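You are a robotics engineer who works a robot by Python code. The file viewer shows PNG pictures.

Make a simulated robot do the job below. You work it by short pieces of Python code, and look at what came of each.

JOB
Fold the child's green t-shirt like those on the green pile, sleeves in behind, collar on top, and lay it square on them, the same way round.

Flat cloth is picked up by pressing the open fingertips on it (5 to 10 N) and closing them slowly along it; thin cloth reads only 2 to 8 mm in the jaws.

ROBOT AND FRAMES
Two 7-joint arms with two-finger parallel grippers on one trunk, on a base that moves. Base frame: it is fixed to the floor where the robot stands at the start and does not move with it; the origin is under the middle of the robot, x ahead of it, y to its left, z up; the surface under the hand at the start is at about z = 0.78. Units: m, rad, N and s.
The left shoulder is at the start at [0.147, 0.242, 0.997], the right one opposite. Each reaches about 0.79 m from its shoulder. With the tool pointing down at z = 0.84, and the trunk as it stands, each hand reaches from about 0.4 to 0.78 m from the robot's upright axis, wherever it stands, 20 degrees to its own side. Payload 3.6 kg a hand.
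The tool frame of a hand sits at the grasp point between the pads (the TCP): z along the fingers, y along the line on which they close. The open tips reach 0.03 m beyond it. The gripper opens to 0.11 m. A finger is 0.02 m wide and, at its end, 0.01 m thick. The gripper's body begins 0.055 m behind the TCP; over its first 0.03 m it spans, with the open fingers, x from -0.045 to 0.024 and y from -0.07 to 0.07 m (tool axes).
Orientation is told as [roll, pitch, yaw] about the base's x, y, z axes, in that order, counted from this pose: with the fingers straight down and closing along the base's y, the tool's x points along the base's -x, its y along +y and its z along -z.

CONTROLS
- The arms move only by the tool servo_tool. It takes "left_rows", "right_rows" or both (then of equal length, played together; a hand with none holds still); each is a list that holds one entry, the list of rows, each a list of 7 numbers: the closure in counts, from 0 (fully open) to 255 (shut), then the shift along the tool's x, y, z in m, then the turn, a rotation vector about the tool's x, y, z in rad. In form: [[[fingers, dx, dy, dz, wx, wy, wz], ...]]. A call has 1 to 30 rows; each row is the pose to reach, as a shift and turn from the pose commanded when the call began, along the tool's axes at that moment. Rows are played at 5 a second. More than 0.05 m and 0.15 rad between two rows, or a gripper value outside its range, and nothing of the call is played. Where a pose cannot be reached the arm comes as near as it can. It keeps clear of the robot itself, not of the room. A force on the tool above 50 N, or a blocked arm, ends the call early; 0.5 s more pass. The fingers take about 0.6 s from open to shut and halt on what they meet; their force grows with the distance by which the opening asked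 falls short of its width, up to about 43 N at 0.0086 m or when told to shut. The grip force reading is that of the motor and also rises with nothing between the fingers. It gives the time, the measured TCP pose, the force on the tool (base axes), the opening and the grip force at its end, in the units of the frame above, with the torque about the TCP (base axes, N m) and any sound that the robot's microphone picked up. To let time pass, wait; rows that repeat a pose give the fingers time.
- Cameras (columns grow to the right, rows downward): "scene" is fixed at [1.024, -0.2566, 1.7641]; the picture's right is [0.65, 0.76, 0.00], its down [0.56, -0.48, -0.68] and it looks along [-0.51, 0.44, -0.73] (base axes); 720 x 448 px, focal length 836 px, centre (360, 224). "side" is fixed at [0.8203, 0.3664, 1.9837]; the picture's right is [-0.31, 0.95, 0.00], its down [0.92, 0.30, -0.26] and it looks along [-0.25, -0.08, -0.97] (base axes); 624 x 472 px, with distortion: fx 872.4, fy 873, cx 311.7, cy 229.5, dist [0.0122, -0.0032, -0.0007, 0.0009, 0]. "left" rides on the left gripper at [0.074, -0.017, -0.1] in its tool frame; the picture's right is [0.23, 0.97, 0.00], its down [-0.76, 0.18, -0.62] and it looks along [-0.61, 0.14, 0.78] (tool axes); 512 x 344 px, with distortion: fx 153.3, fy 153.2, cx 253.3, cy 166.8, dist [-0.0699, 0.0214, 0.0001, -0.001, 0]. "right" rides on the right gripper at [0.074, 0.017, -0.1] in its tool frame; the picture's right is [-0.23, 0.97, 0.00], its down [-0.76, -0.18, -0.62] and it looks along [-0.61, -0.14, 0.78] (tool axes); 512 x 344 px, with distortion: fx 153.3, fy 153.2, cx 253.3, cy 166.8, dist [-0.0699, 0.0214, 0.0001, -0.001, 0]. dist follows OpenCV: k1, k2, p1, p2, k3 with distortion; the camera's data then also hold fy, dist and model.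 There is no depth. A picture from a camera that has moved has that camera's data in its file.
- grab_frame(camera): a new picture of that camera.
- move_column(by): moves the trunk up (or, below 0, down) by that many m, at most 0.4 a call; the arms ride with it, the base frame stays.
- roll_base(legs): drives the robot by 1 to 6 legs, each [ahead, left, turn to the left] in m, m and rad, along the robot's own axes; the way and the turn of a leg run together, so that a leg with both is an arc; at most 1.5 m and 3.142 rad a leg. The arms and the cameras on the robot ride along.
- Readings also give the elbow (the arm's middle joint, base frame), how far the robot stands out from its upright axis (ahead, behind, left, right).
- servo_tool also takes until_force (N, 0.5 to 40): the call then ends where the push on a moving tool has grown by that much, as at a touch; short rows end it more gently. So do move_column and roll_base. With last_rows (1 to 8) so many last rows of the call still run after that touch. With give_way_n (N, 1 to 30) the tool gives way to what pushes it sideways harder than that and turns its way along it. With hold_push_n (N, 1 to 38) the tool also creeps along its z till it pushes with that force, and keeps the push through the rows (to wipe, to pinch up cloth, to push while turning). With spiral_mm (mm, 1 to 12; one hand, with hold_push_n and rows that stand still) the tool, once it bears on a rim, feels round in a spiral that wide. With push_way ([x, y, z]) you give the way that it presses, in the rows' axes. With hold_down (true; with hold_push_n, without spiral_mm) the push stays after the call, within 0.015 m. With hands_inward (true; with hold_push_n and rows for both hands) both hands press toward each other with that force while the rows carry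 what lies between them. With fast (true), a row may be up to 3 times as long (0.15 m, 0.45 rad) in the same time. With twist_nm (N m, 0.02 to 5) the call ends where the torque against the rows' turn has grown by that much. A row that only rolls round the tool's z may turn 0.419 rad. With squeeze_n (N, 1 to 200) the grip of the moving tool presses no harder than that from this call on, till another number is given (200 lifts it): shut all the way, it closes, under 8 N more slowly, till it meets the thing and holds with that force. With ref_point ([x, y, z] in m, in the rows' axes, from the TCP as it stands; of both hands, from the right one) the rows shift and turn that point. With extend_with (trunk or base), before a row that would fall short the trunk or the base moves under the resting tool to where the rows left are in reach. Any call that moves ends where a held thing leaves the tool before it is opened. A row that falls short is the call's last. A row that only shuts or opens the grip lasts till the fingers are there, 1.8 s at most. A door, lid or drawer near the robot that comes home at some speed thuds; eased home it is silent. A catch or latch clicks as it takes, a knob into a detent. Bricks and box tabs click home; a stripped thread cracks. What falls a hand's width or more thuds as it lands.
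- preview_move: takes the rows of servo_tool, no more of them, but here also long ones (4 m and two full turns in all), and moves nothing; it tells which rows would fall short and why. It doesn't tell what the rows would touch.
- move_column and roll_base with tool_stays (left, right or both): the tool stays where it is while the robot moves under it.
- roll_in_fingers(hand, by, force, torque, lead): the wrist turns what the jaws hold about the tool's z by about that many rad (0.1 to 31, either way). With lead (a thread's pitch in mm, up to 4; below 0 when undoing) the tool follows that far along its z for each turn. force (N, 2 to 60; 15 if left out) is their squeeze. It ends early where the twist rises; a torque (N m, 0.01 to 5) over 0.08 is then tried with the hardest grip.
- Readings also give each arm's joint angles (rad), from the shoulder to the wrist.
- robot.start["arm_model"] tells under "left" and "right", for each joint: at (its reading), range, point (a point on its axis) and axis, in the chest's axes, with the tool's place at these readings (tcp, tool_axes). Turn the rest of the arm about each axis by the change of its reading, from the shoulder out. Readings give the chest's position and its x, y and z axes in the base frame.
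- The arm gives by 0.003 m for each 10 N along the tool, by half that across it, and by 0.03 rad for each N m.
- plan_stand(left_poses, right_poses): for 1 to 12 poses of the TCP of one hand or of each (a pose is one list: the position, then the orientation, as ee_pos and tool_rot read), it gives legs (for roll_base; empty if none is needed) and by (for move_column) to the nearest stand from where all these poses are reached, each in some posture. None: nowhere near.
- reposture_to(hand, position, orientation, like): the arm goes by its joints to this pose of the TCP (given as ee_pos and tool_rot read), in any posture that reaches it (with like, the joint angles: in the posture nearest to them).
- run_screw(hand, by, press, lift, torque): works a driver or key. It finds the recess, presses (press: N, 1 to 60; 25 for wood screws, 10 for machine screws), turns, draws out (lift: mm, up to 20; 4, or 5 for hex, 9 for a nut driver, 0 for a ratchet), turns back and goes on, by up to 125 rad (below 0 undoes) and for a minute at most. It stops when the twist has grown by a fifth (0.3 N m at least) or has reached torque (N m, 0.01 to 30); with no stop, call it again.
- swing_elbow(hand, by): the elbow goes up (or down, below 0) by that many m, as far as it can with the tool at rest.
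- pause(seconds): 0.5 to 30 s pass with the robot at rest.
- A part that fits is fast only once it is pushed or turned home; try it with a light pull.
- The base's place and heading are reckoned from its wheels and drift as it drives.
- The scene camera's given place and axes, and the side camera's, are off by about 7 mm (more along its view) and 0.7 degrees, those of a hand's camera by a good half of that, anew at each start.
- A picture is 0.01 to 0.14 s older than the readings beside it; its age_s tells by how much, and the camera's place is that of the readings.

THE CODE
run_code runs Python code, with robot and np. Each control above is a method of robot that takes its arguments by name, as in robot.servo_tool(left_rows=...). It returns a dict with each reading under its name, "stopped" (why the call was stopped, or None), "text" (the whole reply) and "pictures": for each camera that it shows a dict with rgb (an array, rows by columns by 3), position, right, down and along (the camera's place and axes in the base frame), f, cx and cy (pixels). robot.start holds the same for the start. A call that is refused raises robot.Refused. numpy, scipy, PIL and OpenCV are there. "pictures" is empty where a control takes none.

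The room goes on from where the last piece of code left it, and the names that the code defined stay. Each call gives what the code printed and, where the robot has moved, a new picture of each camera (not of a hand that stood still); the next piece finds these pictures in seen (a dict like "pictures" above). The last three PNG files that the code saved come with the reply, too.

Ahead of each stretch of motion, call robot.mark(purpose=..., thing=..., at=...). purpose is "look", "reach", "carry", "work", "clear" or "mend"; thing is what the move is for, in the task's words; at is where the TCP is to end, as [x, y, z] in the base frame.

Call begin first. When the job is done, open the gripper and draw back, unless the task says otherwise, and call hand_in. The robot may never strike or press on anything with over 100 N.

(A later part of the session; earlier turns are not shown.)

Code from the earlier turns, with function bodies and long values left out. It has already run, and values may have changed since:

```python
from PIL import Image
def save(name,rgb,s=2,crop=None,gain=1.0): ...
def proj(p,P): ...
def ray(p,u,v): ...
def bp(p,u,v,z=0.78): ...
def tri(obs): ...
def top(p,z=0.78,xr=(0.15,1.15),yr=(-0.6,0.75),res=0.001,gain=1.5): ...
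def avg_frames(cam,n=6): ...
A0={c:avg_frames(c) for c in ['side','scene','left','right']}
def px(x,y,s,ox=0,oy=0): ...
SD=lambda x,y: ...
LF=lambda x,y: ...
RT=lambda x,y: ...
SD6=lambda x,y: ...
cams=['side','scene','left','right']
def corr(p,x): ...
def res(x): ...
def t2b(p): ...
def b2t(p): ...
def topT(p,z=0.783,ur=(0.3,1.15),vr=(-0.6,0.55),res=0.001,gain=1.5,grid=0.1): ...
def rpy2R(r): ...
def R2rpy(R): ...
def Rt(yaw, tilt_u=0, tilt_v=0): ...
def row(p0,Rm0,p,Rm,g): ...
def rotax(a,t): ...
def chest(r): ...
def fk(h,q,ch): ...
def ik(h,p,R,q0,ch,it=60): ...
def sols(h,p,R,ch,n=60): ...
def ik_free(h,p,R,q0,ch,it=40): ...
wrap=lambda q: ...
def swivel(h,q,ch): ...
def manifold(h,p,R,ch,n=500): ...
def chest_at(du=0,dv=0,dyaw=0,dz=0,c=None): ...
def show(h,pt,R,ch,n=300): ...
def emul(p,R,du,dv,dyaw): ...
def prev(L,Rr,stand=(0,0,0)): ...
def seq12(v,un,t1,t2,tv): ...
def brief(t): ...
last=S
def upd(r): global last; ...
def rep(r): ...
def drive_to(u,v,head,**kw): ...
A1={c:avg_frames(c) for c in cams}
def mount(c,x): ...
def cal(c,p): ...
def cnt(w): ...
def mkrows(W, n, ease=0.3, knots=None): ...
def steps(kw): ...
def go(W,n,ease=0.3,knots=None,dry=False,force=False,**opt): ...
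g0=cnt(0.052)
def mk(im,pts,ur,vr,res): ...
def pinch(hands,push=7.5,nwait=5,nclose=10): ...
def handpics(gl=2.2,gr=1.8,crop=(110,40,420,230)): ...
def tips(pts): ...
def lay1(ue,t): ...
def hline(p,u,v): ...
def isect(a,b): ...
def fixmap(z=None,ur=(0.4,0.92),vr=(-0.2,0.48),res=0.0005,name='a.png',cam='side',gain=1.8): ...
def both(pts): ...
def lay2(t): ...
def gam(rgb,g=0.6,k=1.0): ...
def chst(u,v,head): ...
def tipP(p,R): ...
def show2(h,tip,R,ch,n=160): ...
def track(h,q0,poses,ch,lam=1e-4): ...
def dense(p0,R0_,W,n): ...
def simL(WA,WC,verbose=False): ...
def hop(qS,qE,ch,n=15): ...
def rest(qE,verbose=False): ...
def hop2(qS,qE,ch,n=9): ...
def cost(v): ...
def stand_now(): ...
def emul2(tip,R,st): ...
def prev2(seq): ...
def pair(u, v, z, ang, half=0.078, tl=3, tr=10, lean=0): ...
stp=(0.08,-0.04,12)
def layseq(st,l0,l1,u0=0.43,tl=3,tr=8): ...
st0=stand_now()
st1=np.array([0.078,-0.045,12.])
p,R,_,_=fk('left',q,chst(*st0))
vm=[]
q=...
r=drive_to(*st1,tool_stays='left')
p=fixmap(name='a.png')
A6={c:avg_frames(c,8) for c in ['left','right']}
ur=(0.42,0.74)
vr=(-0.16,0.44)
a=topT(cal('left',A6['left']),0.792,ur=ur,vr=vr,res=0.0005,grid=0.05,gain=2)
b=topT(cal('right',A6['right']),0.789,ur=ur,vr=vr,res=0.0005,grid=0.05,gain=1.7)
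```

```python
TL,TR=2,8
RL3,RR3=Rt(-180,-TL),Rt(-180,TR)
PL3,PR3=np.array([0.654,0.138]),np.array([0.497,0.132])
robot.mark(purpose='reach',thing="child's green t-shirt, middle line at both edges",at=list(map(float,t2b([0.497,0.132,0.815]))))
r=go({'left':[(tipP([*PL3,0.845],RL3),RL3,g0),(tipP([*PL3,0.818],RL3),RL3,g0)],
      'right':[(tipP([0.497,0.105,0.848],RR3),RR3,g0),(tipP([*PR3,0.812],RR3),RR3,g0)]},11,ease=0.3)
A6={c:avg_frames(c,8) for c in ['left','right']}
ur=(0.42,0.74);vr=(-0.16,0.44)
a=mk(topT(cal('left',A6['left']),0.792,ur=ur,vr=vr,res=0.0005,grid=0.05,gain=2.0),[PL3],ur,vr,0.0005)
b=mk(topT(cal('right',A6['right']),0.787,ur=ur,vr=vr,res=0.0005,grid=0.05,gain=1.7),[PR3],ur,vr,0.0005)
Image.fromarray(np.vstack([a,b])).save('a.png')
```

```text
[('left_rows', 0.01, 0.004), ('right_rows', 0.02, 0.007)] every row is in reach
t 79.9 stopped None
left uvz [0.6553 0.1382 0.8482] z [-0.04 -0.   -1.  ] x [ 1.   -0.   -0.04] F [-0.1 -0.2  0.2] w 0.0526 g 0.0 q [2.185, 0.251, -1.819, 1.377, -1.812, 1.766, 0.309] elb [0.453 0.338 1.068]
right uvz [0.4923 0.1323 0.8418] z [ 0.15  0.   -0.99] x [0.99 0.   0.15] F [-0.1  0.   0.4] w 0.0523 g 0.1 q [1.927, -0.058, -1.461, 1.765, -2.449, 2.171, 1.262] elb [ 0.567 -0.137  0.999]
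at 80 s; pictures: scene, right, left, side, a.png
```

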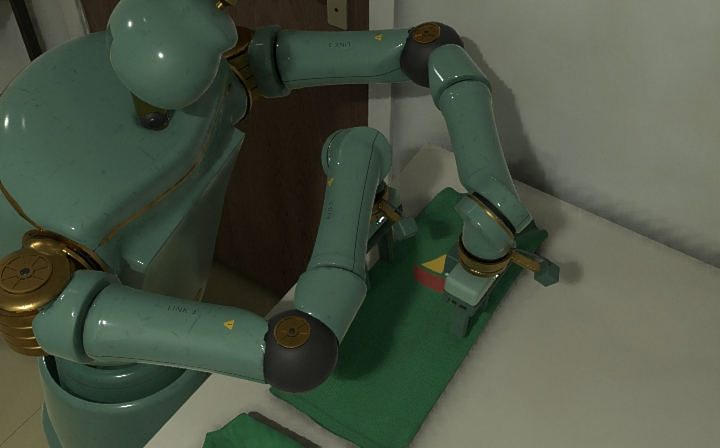

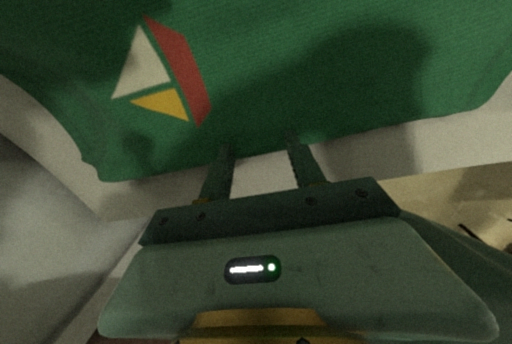

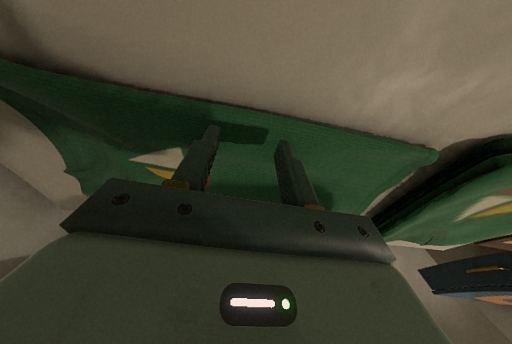

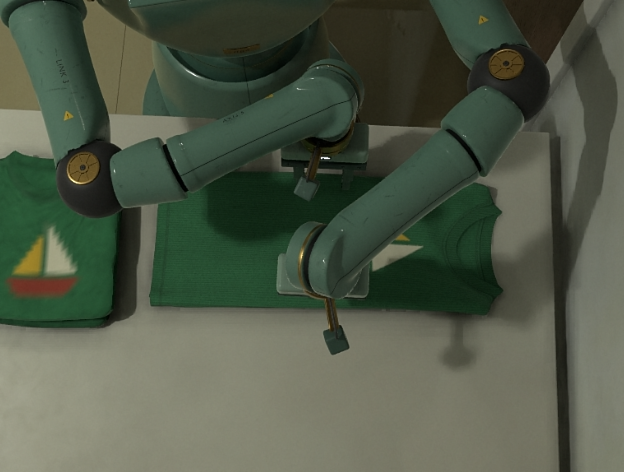

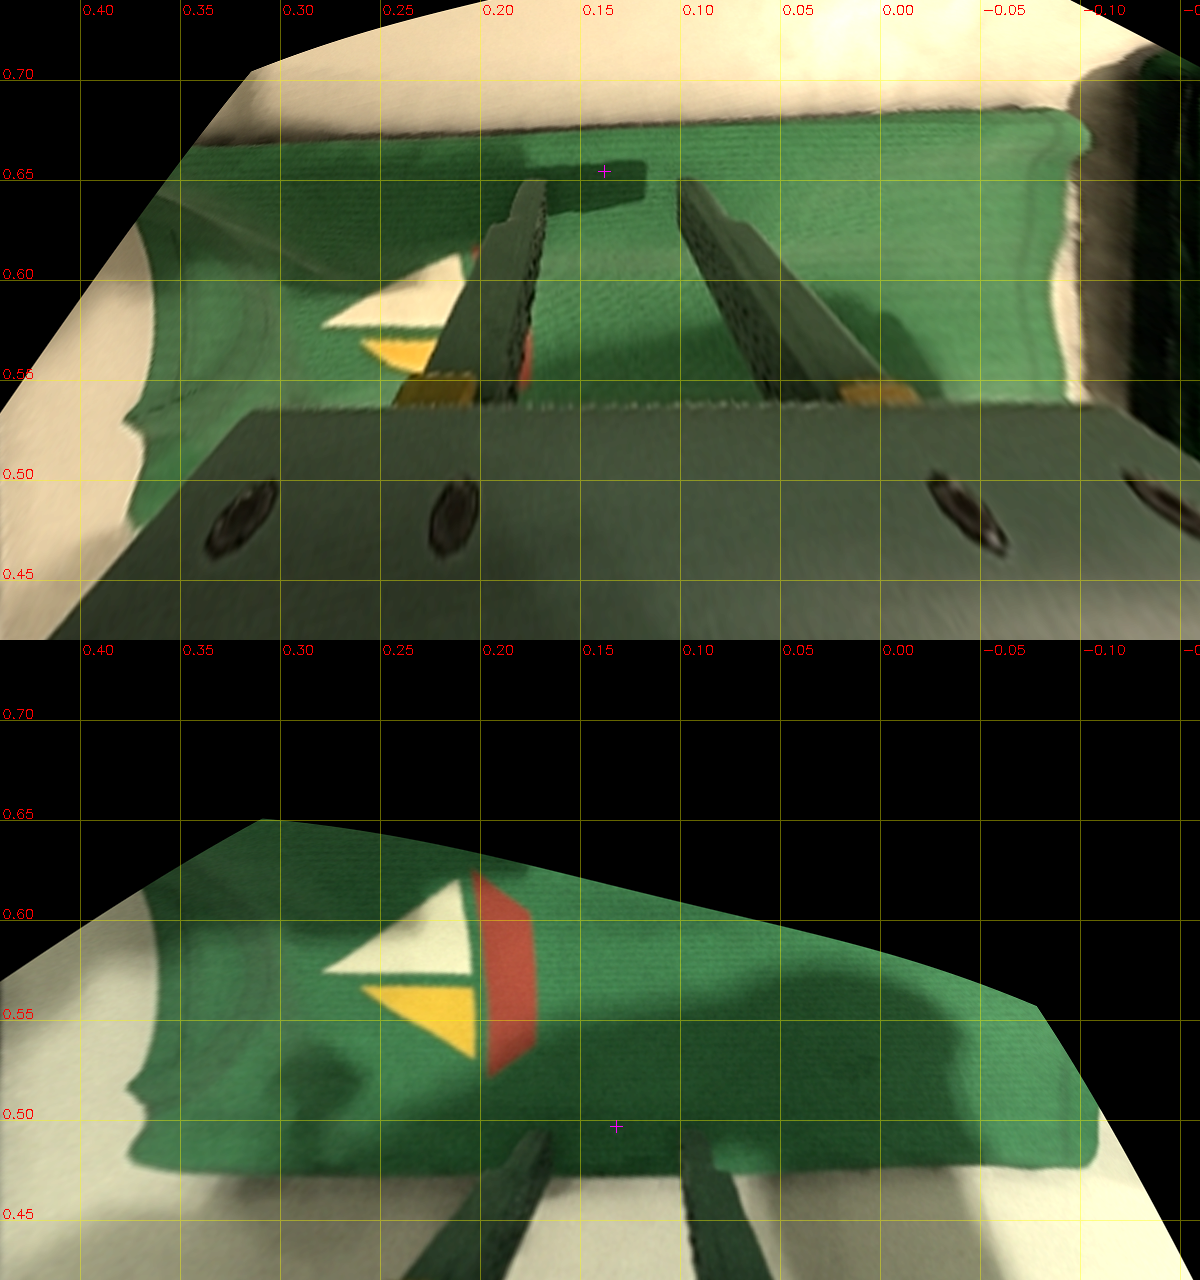

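```python
PR3=np.array([0.496,0.132]);PL3=np.array([0.6545,0.138])
r=go({'left':[(tipP([*PL3,0.779],RL3),RL3,g0)],'right':[(tipP([*PR3,0.774],RR3),RR3,g0)]},8,ease=0.01,until_force=3)
save('a.png',gam(avg_frames('left',4)['rgb'],0.7,1.6),4,crop=(110,40,420,230));save('b.png',gam(avg_frames('right',6)['rgb'],0.6,1.6),4,crop=(110,40,420,230))
robot.mark(purpose='work',thing="child's green t-shirt: fold the hem half in behind",at=list(map(float,t2b([0.497,0.132,1.08]))))
r=pinch(['left','right'],push=8.5,nwait=5,nclose=9)
print(r['text'].split('\n')[-1])
save('a.png',gam(avg_frames('left',4)['rgb'],0.7,1.6),4,crop=(110,40,420,230));save('b.png',gam(avg_frames('right',6)['rgb'],0.6,1.6),4,crop=(110,10,420,230))
save('c.png',gam(avg_frames('scene',8)['rgb'],0.7,1.5),5,crop=(330,200,580,420))
```

```text
[('left_rows', 0.005, 0.0), ('right_rows', 0.005, 0.001)] every row is in reach
t 82.0 stopped stopped in row 8 (right hand): the force on the tool changed by as much as was asked; the commanded pose now lies on the row's line, as far along as the tool got
left uvz [0.6558 0.1373 0.8169] z [-0.03  0.   -1.  ] x [ 1.   -0.   -0.03] F [ 0.1 -0.3  0.9] w 0.0526 g 0.0 q [2.128, 0.25, -1.831, 1.388, -1.838, 1.71, 0.347] elb [0.457 0.337 1.05 ]
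right uvz [0.492  0.1316 0.8132] z [ 0.13  0.   -0.99] x [0.99 0.   0.13] F [-0.   0.2  2.2] w 0.0522 g 0.0 q [1.866, -0.047, -1.497, 1.77, -2.475, 2.124, 1.286] elb [ 0.569 -0.139  0.978]
t 90.8 stopped None
left uvz [0.6551 0.1373 0.8147] z [-0.03  0.   -1.  ] x [ 1.    0.   -0.03] F [-1.1  0.9  9.2] w 0.0082 g 15.3 q [2.124, 0.25, -1.833, 1.391, -1.845, 1.702, 0.36] elb [0.457 0.337 1.048]
right uvz [0.4919 0.132  0.8126] z [ 0.14  0.   -0.99] x [ 0.99 -0.    0.14] F [ 0.8 -0.   7.7] w 0.0079 g 12.8 q [1.864, -0.049, -1.501, 1.768, -2.478, 2.121, 1.293] elb [ 0.568 -0.139  0.978]
chest axes: [[0.8227, 0.4444, -0.3543], [-0.4753, 0.8798, 0.0001], [0.3118, 0.1683, 0.9351]]
at 91 s; pictures: scene, right, left, side, a.png, b.png, c.png
```

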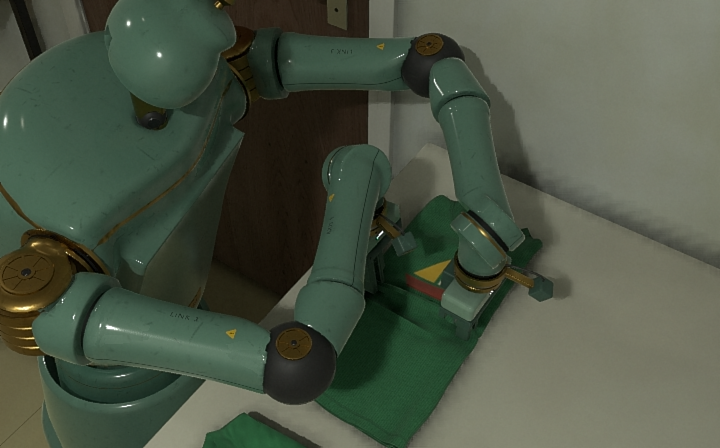

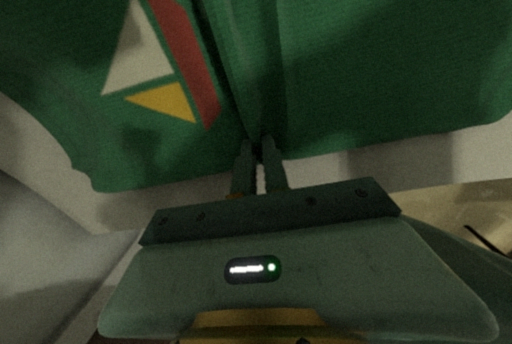

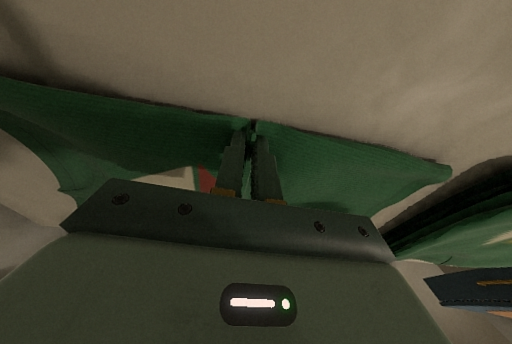

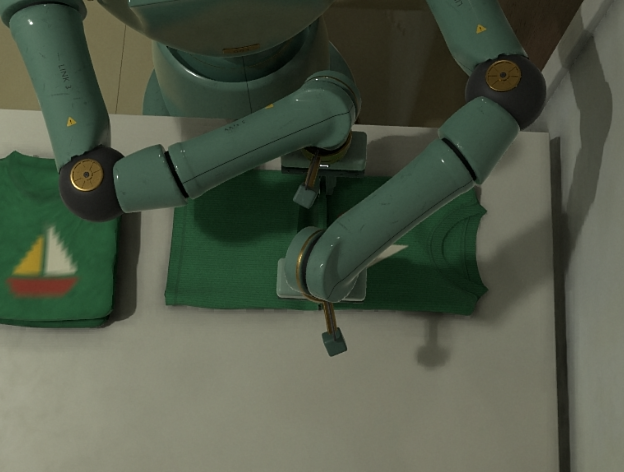

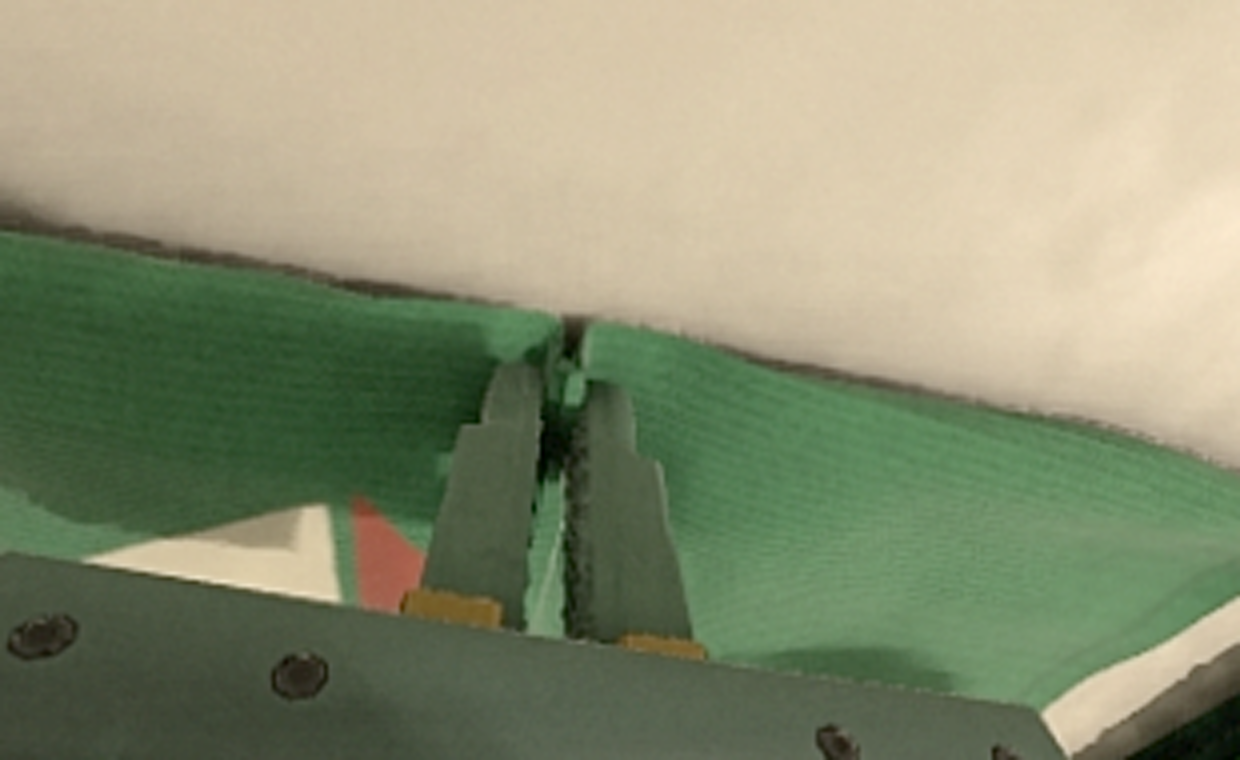

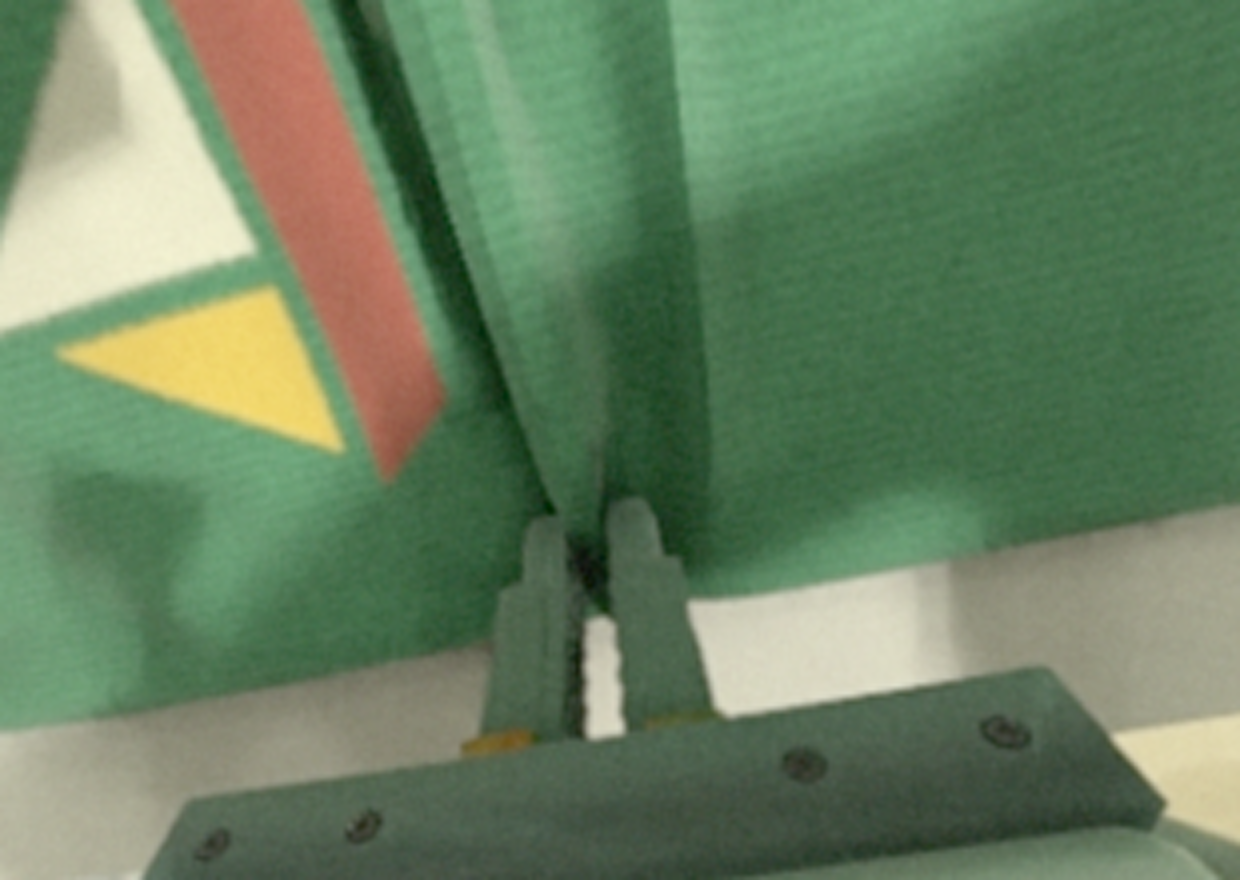

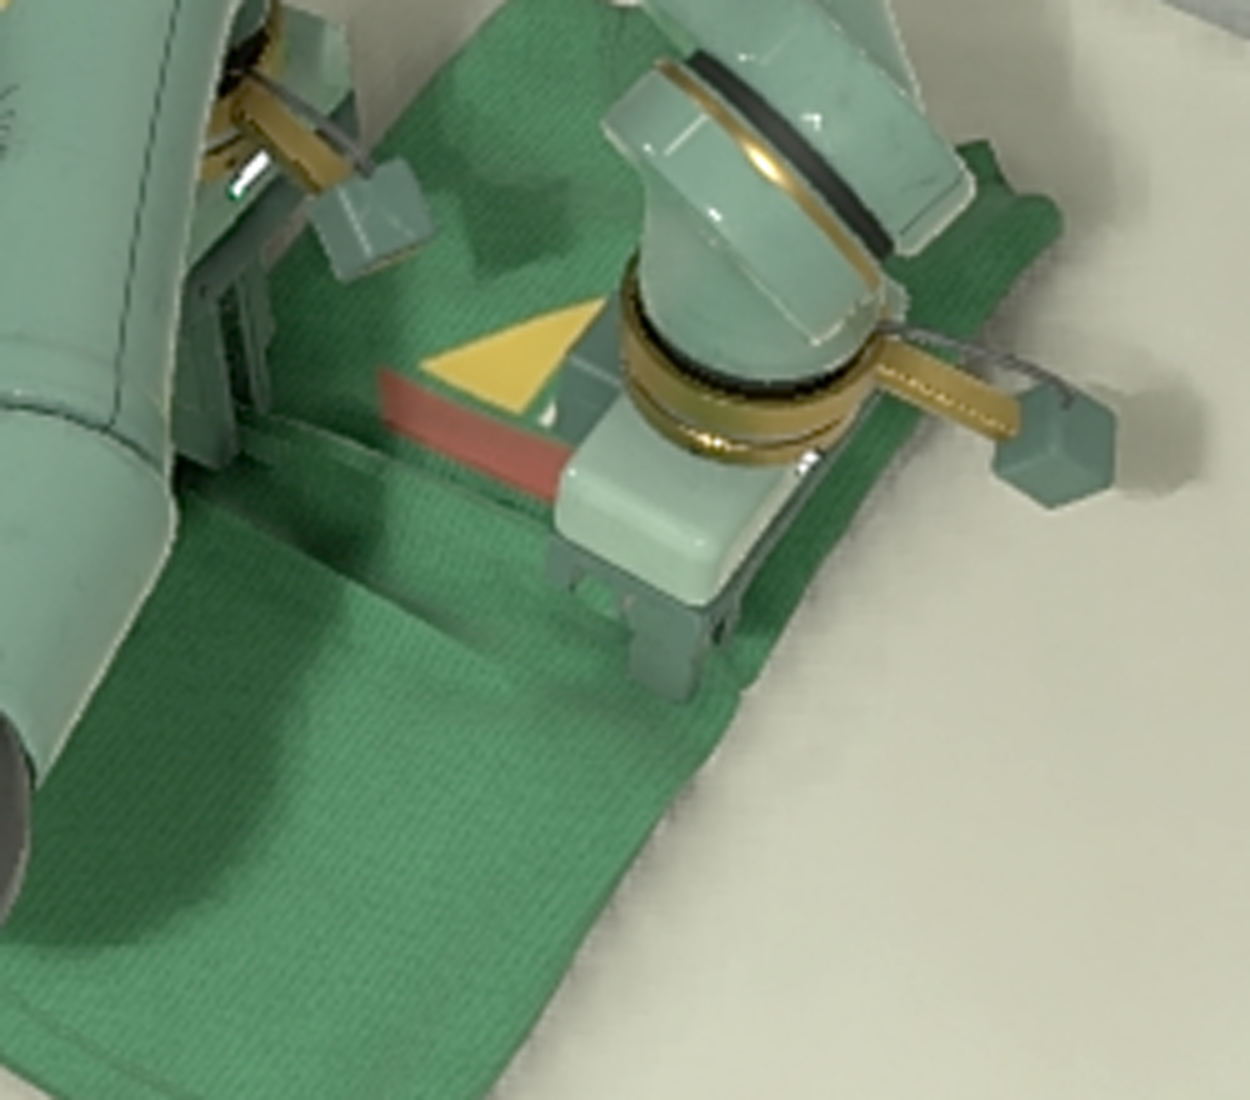

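```python
ZL3,ZR3=0.7862,0.7835
r=go({'left':[(tipP([0.6555,0.1375,ZL3+0.04],RL3),RL3,255),(tipP([0.656,0.1375,ZL3+0.255],RL3),RL3,255)],
      'right':[(tipP([0.4955,0.132,ZR3+0.04],RR3),RR3,255),(tipP([0.495,0.132,ZR3+0.255],RR3),RR3,255)]},22,ease=0.3)
save('a.png',gam(avg_frames('left',4)['rgb'],0.7,1.6),5,crop=(130,20,400,220));save('b.png',gam(avg_frames('right',6)['rgb'],0.6,1.6),5,crop=(130,0,400,220))
save('c.png',gam(avg_frames('scene',8)['rgb'],0.7,1.5),5,crop=(330,110,580,380))
```

```text
[('left_rows', 0.015, 0.002), ('right_rows', 0.015, 0.002)] every row is in reach
t 95.7 stopped None
left uvz [0.6582 0.1382 1.0665] z [-0.04  0.   -1.  ] x [ 1.   -0.   -0.04] F [-0.3 -0.1 -0.5] w 0.008 g 15.3 q [2.59, 0.068, -1.901, 0.908, -1.696, 2.276, -0.241] elb [0.42  0.272 1.181]
right uvz [0.4924 0.133  1.0645] z [ 0.14 -0.   -0.99] x [0.99 0.01 0.14] F [0.2 0.  0.1] w 0.0077 g 11.7 q [2.463, -0.099, -1.288, 1.393, -2.143, 2.429, 0.881] elb [ 0.518 -0.135  1.159]
at 97 s; pictures: scene, right, left, side, a.png, b.png, c.png
```

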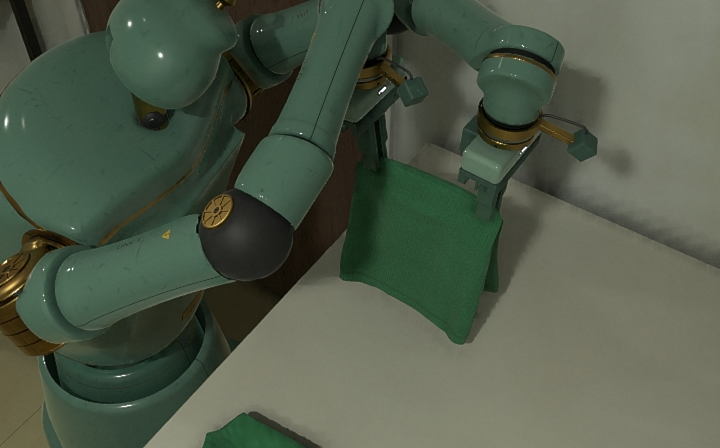

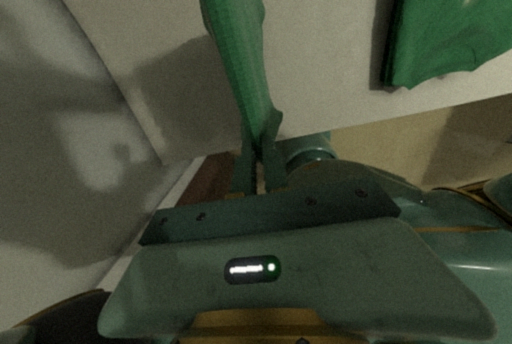

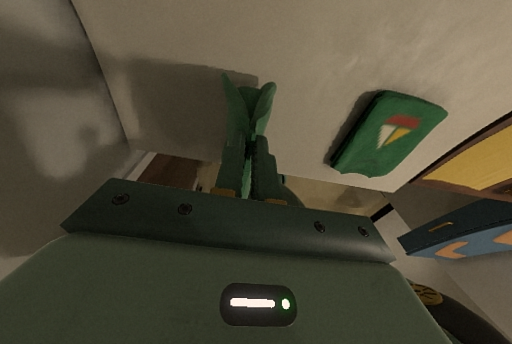

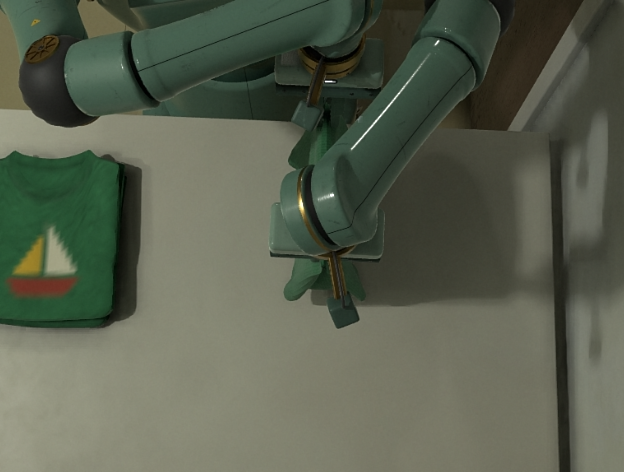

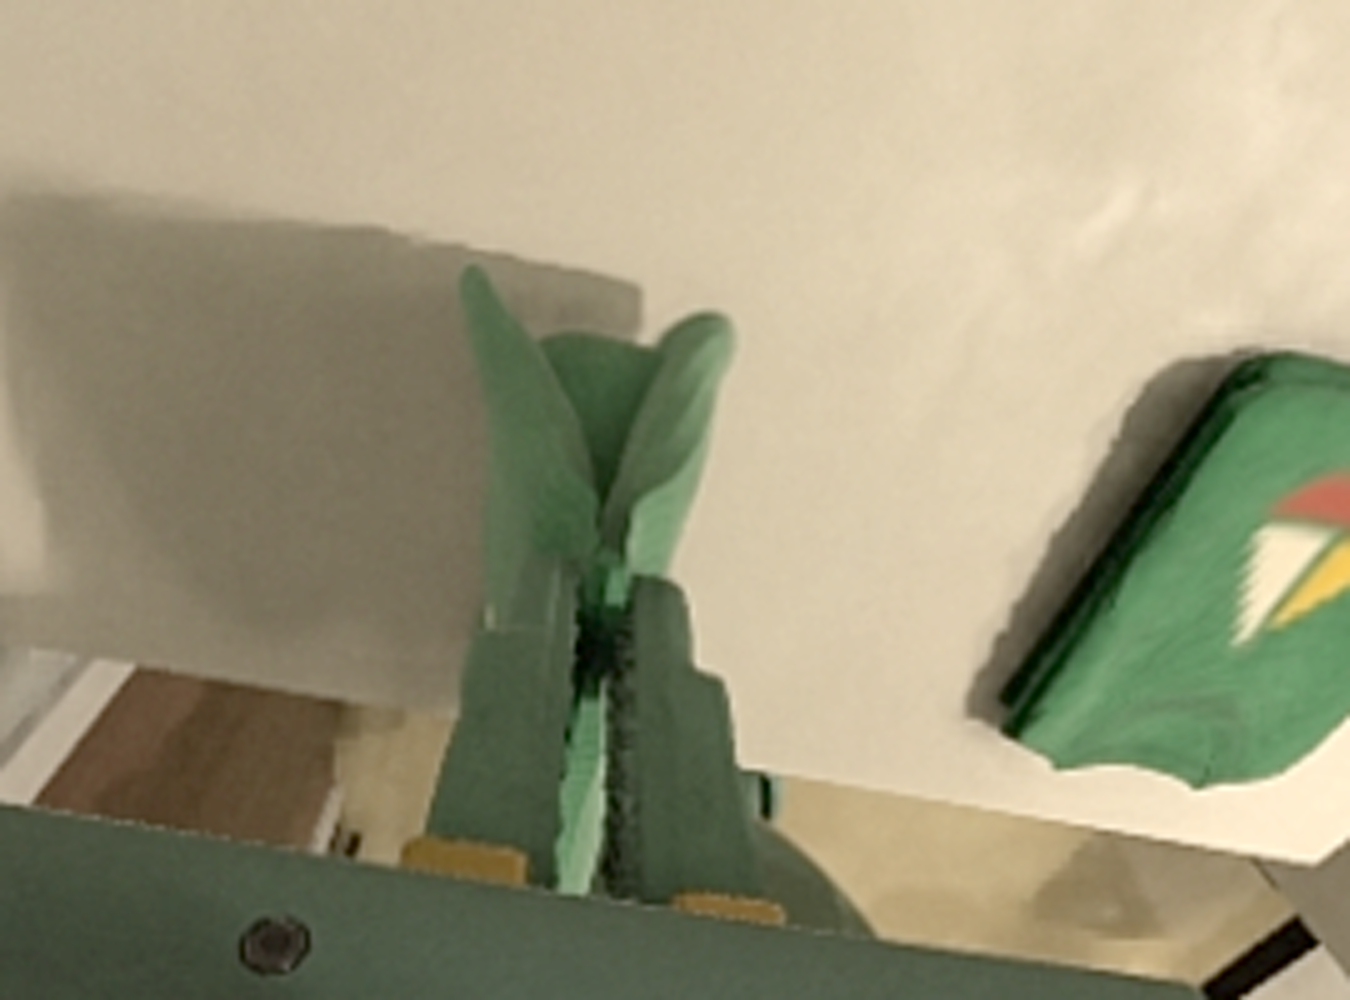

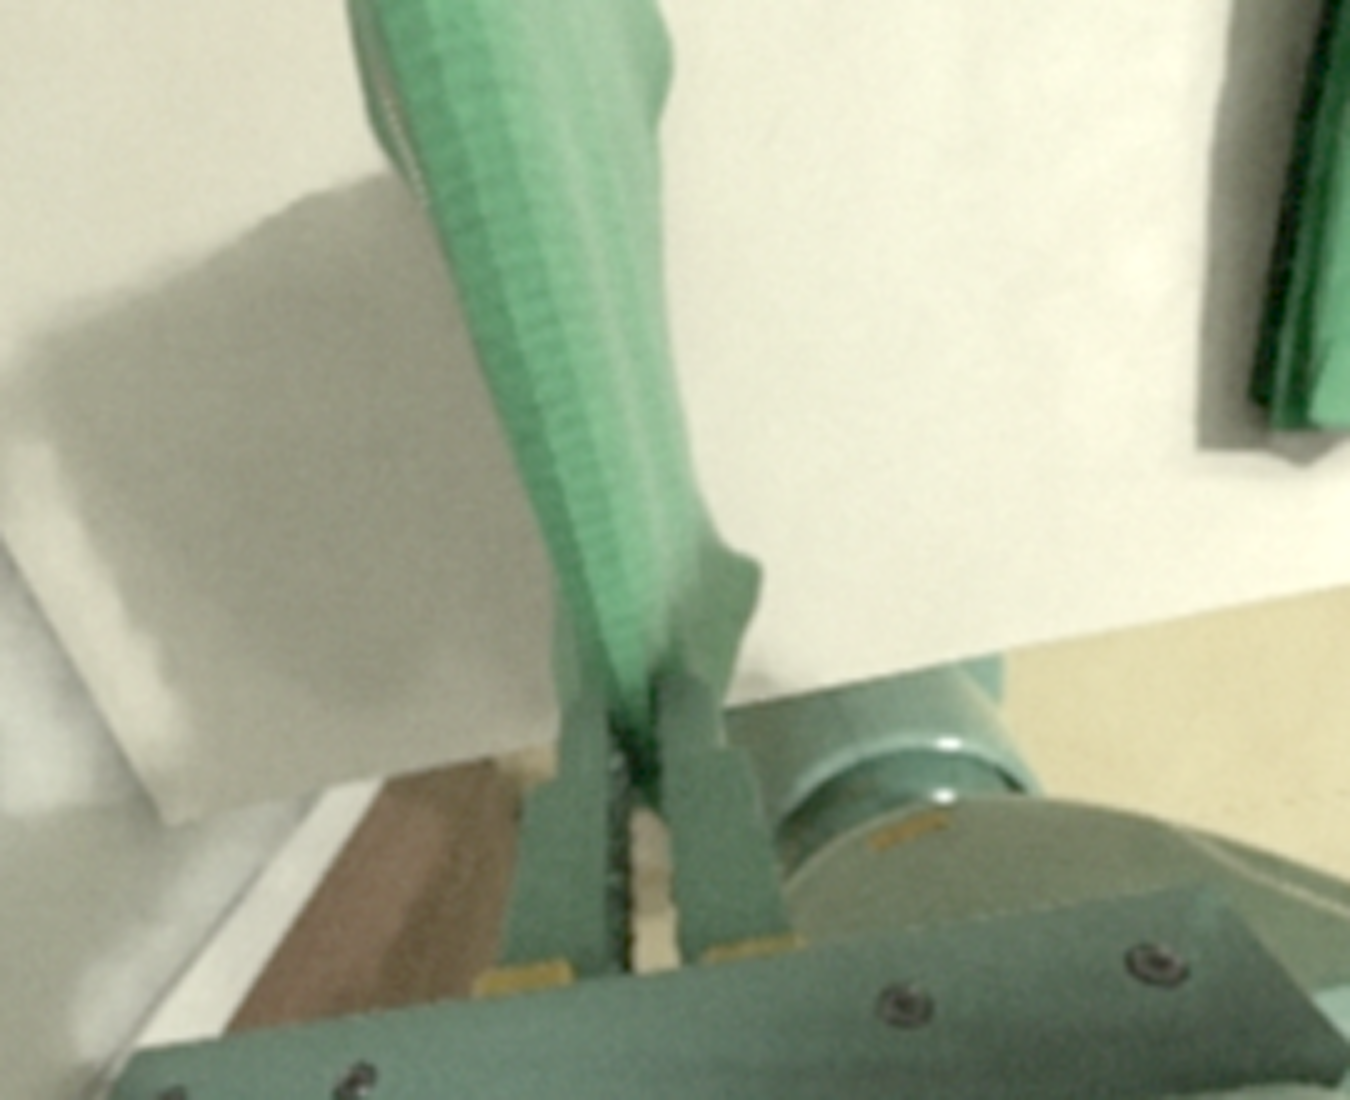

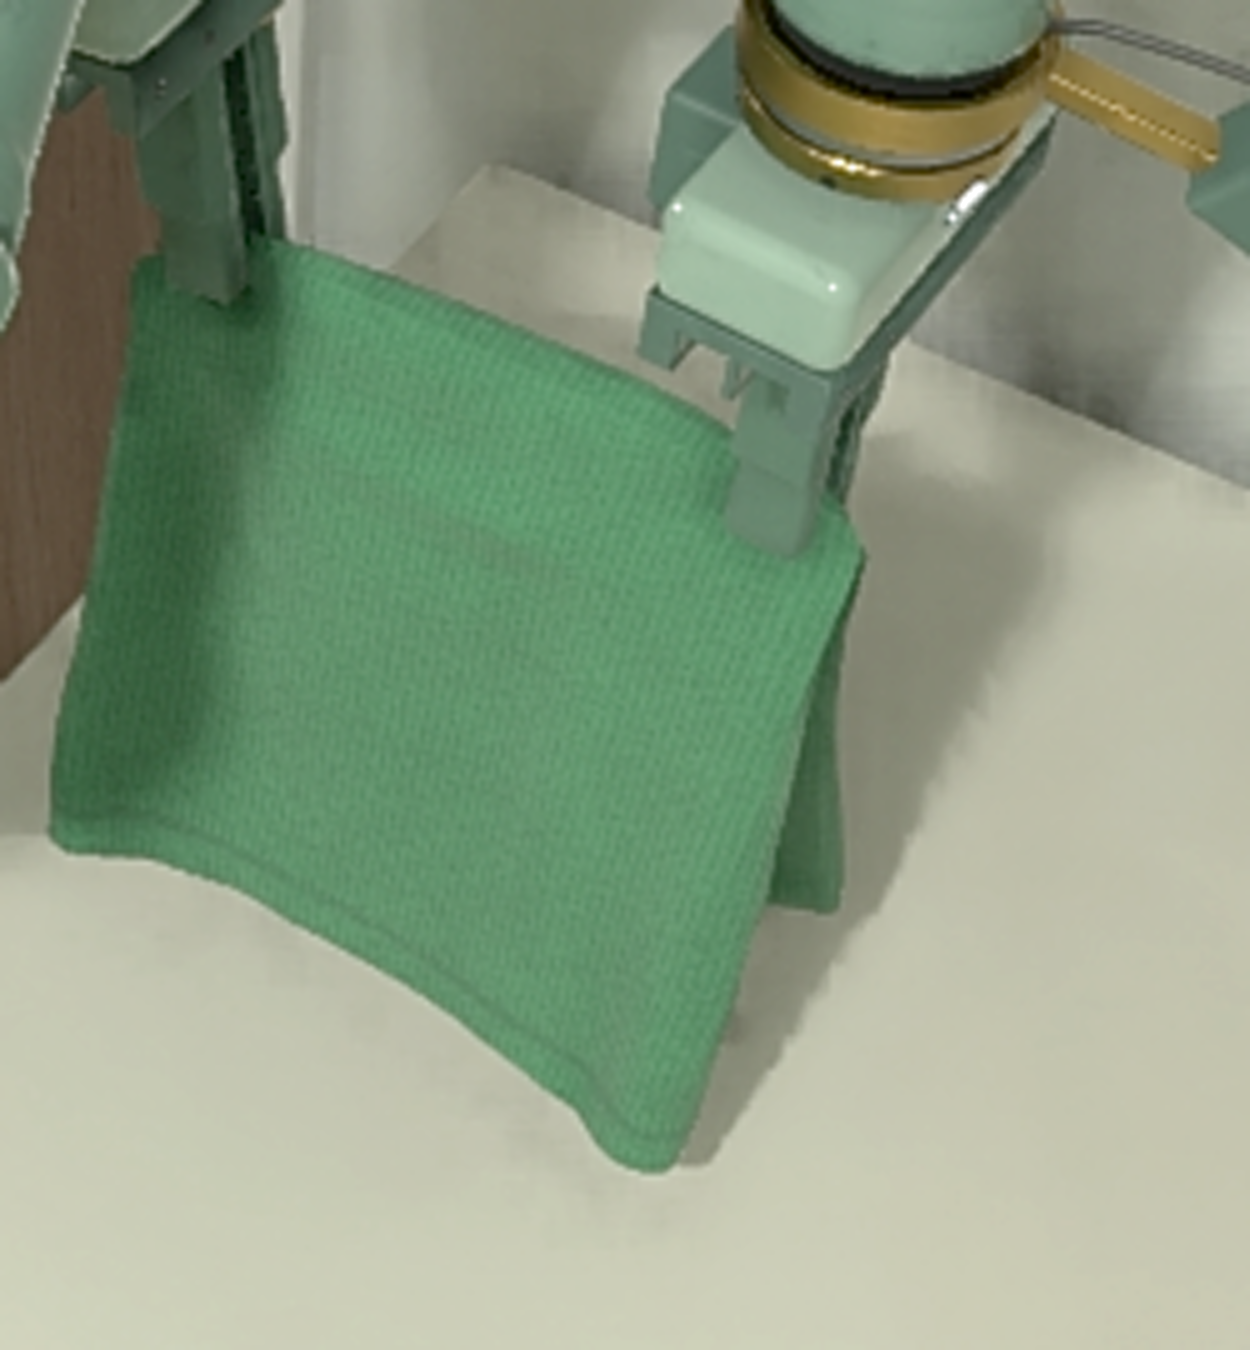

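```python
A7={c:cal(c,avg_frames(c,6)) for c in cams}
save('a.png',gam(A7['side']['rgb'],0.7,1.6),6,crop=(260,90,400,330))
for n,o in dict(hemfar=[('scene',*px(655,1168,5,330,110)),('side',291,299),('left',*px(715,315,5,130,20))],hemnear=[('scene',*px(58,842,5,330,110)),('side',291,163)],shfar=[('scene',*px(835,908,5,330,110)),('side',363,300),('left',*px(472,266,5,130,20))]).items():
    X,e=tri([(A7[c],u,v) for c,u,v in o]);print(n,b2t(X).round(3),np.round(e,4))
Image.fromarray(topT(A7['left'],0.816,ur=(0.42,0.78),vr=(-0.40,-0.1),res=0.0005,grid=0.05,gain=1.6)).save('b.png')
```

```text
hemfar [0.667 0.097 0.813] [0.0034 0.0012 0.0042]
hemnear [0.475 0.086 0.833] [0.0037 0.0037]
shfar [0.667 0.193 0.829] [0.0008 0.0015 0.0021]
at 97 s; pictures: a.png, b.png
```

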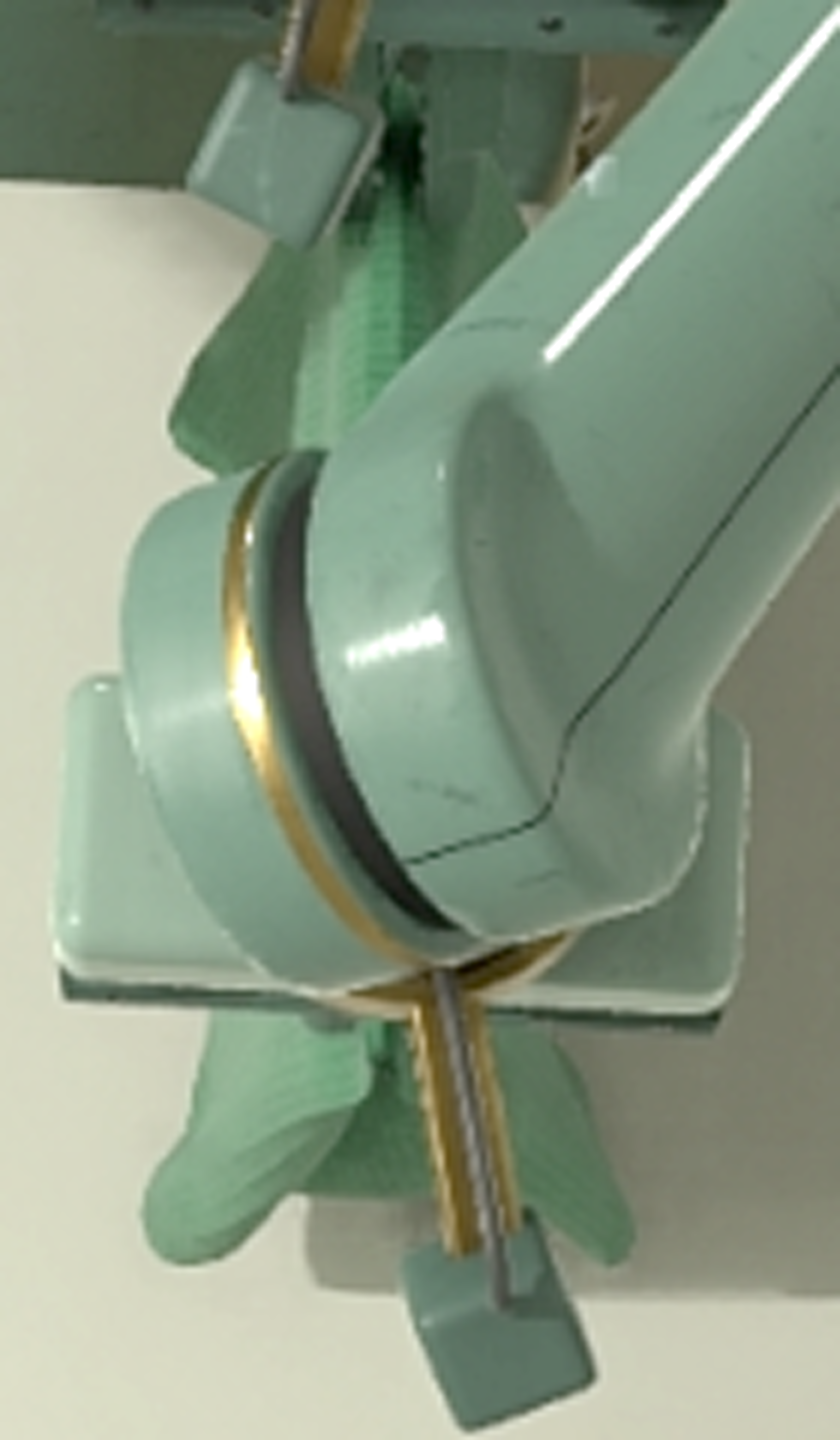

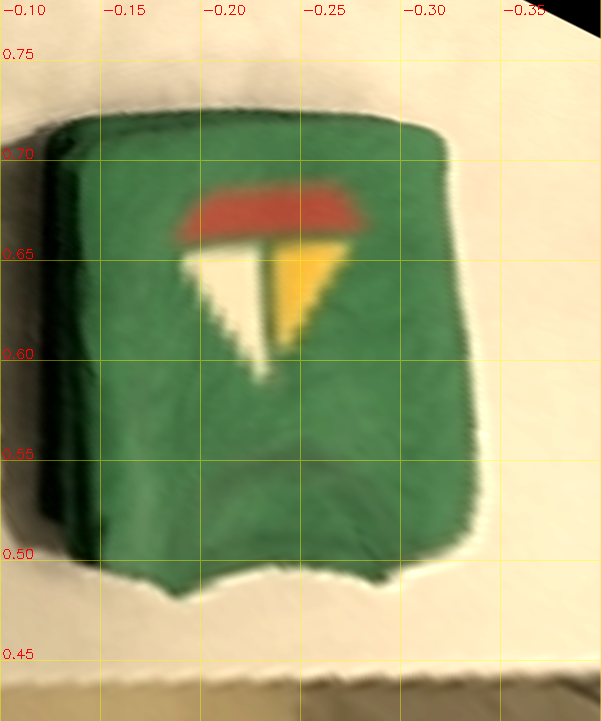

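```python
def pairW(pts,half=0.080,dz=0.0013):
    W={'left':[],'right':[]}
    for u,v,z,ang,lean,g in pts:
        (pl,Rl),(pr,Rr)=pair(u,v,z,ang,half=half,tl=TL,tr=TR,lean=lean)
        W['left'].append((tipP(pl+[0,0,dz],Rl),Rl,g));W['right'].append((tipP(pr-[0,0,dz],Rr),Rr,g))
    return W
robot.mark(purpose='carry',thing="folded green t-shirt, to the green pile",at=list(map(float,t2b([0.70,-0.32,0.86]))))
pts=[]
for s in np.linspace(0,1,9)[1:]:
    pts.append((0.577+(0.475-0.577)*s,0.135+(0.003-0.135)*s,1.036+0.032*min(1,s*1.5),1.5+111*s,-16*s**2,255))
W=pairW(pts)
ab=go(W,26,ease=0.25,dry=True); print(np.linalg.norm(ab['left']-ab['right'],axis=1).round(4))
ch=chest(last)
for h in['left','right']:
    Q,E=track(h,last[h+'_joint angles'],[(t2b(p),R) for p,R,g in W[h]],ch);print(h,np.array([b2t(fk(h,q,ch)[2][3]) for q in Q]).round(2).tolist(),E.max().round(4))
r=go(W,26,ease=0.25)
```

```text
[('left_rows', 0.013, 0.096), ('right_rows', 0.015, 0.096)] every row is in reach
[0.1659 0.1658 0.1657 0.1656 0.1653 0.1652 0.1654 0.1652 0.1648 0.165
 0.1655 0.1653 0.1652 0.1653 0.1652 0.1653 0.1653 0.1653 0.1652 0.1653
 0.1652 0.1652 0.1652 0.1652 0.1652 0.1652]
left [[0.41, 0.29, 1.19], [0.4, 0.3, 1.19], [0.39, 0.32, 1.2], [0.38, 0.32, 1.2], [0.38, 0.33, 1.21], [0.37, 0.34, 1.21], [0.38, 0.35, 1.2], [0.38, 0.36, 1.19]] 0.0001
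right [[0.53, -0.17, 1.16], [0.54, -0.21, 1.16], [0.55, -0.25, 1.15], [0.55, -0.28, 1.14], [0.55, -0.31, 1.14], [0.55, -0.33, 1.13], [0.54, -0.33, 1.14], [0.54, -0.33, 1.15]] 0.0001
[('left_rows', 0.013, 0.096), ('right_rows', 0.015, 0.096)] every row is in reach
t 102.3 stopped None
left uvz [0.4511 0.082  1.0975] z [-0.24 -0.14 -0.96] x [-0.39  0.92 -0.04] F [ 0.5 -1.  -0.2] w 0.0074 g 12.4 q [2.609, 0.37, -1.452, 1.672, -1.389, 2.213, 2.459] elb [0.379 0.358 1.189]
right uvz [ 0.5143 -0.0712  1.0947] z [-0.31  0.02 -0.95] x [-0.34  0.93  0.13] F [-0.3  0.9 -0.5] w 0.007 g 9.0 q [2.466, 0.548, -1.339, 1.691, -1.691, 2.539, -1.288] elb [ 0.538 -0.333  1.147]
at 102 s; pictures: scene, right, left, side
```

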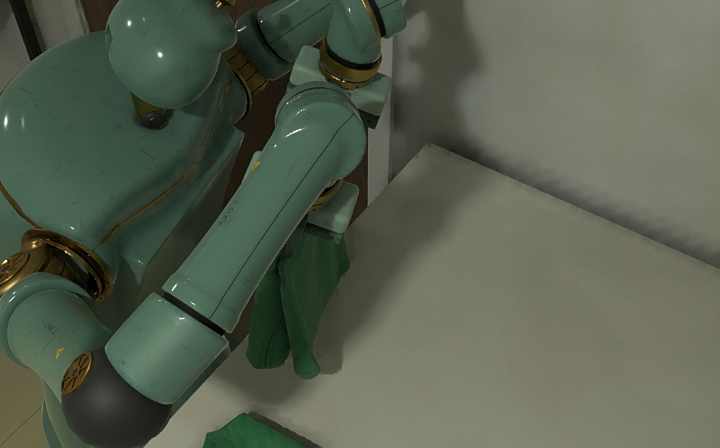

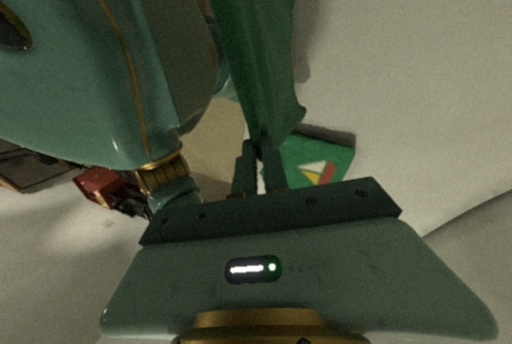

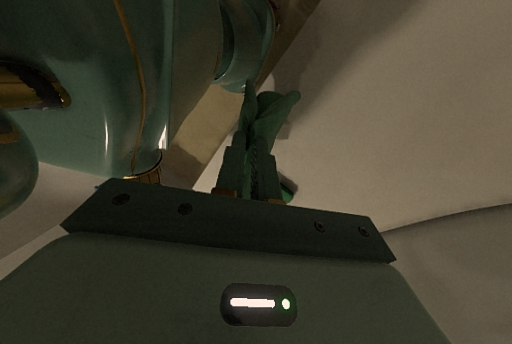

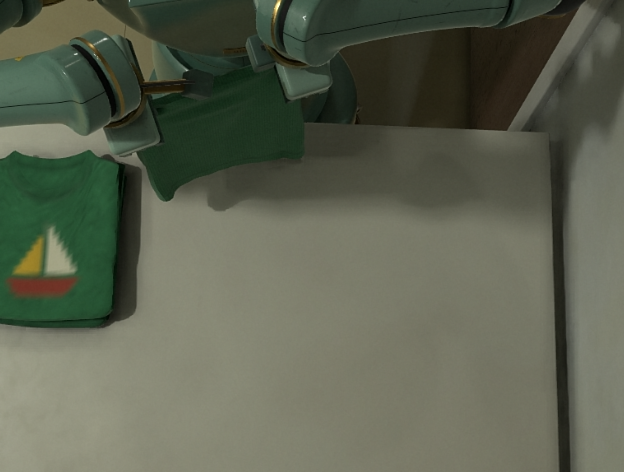

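```python
save('a.png',gam(avg_frames('left',6)['rgb'],0.6,1.8),7,crop=(180,60,330,210));save('b.png',gam(avg_frames('right',8)['rgb'],0.6,1.8),7,crop=(180,60,340,210))
# the cabinet and what stands on it, from earlier pictures
a,b=cal('right',A0['right']),cal('right',A1['right'])
for n,(p1,p2) in dict(cab_corner=((156,176),(124,130)),box_near=((46,255),None)).items():
    if p2: X,e=tri([(a,*p1),(b,*p2)]);print(n,b2t(X).round(2),np.round(e,3))
save('c.png',gam(A1['right']['rgb'],0.7,1.3),5,crop=(0,80,220,330))
print(last['stands out'])
```

```text
cab_corner [ 0.46 -0.53  0.77] [0.001 0.001]
[0.53, 0.28, 0.39, 0.45]
at 107 s; pictures: a.png, b.png, c.png
```

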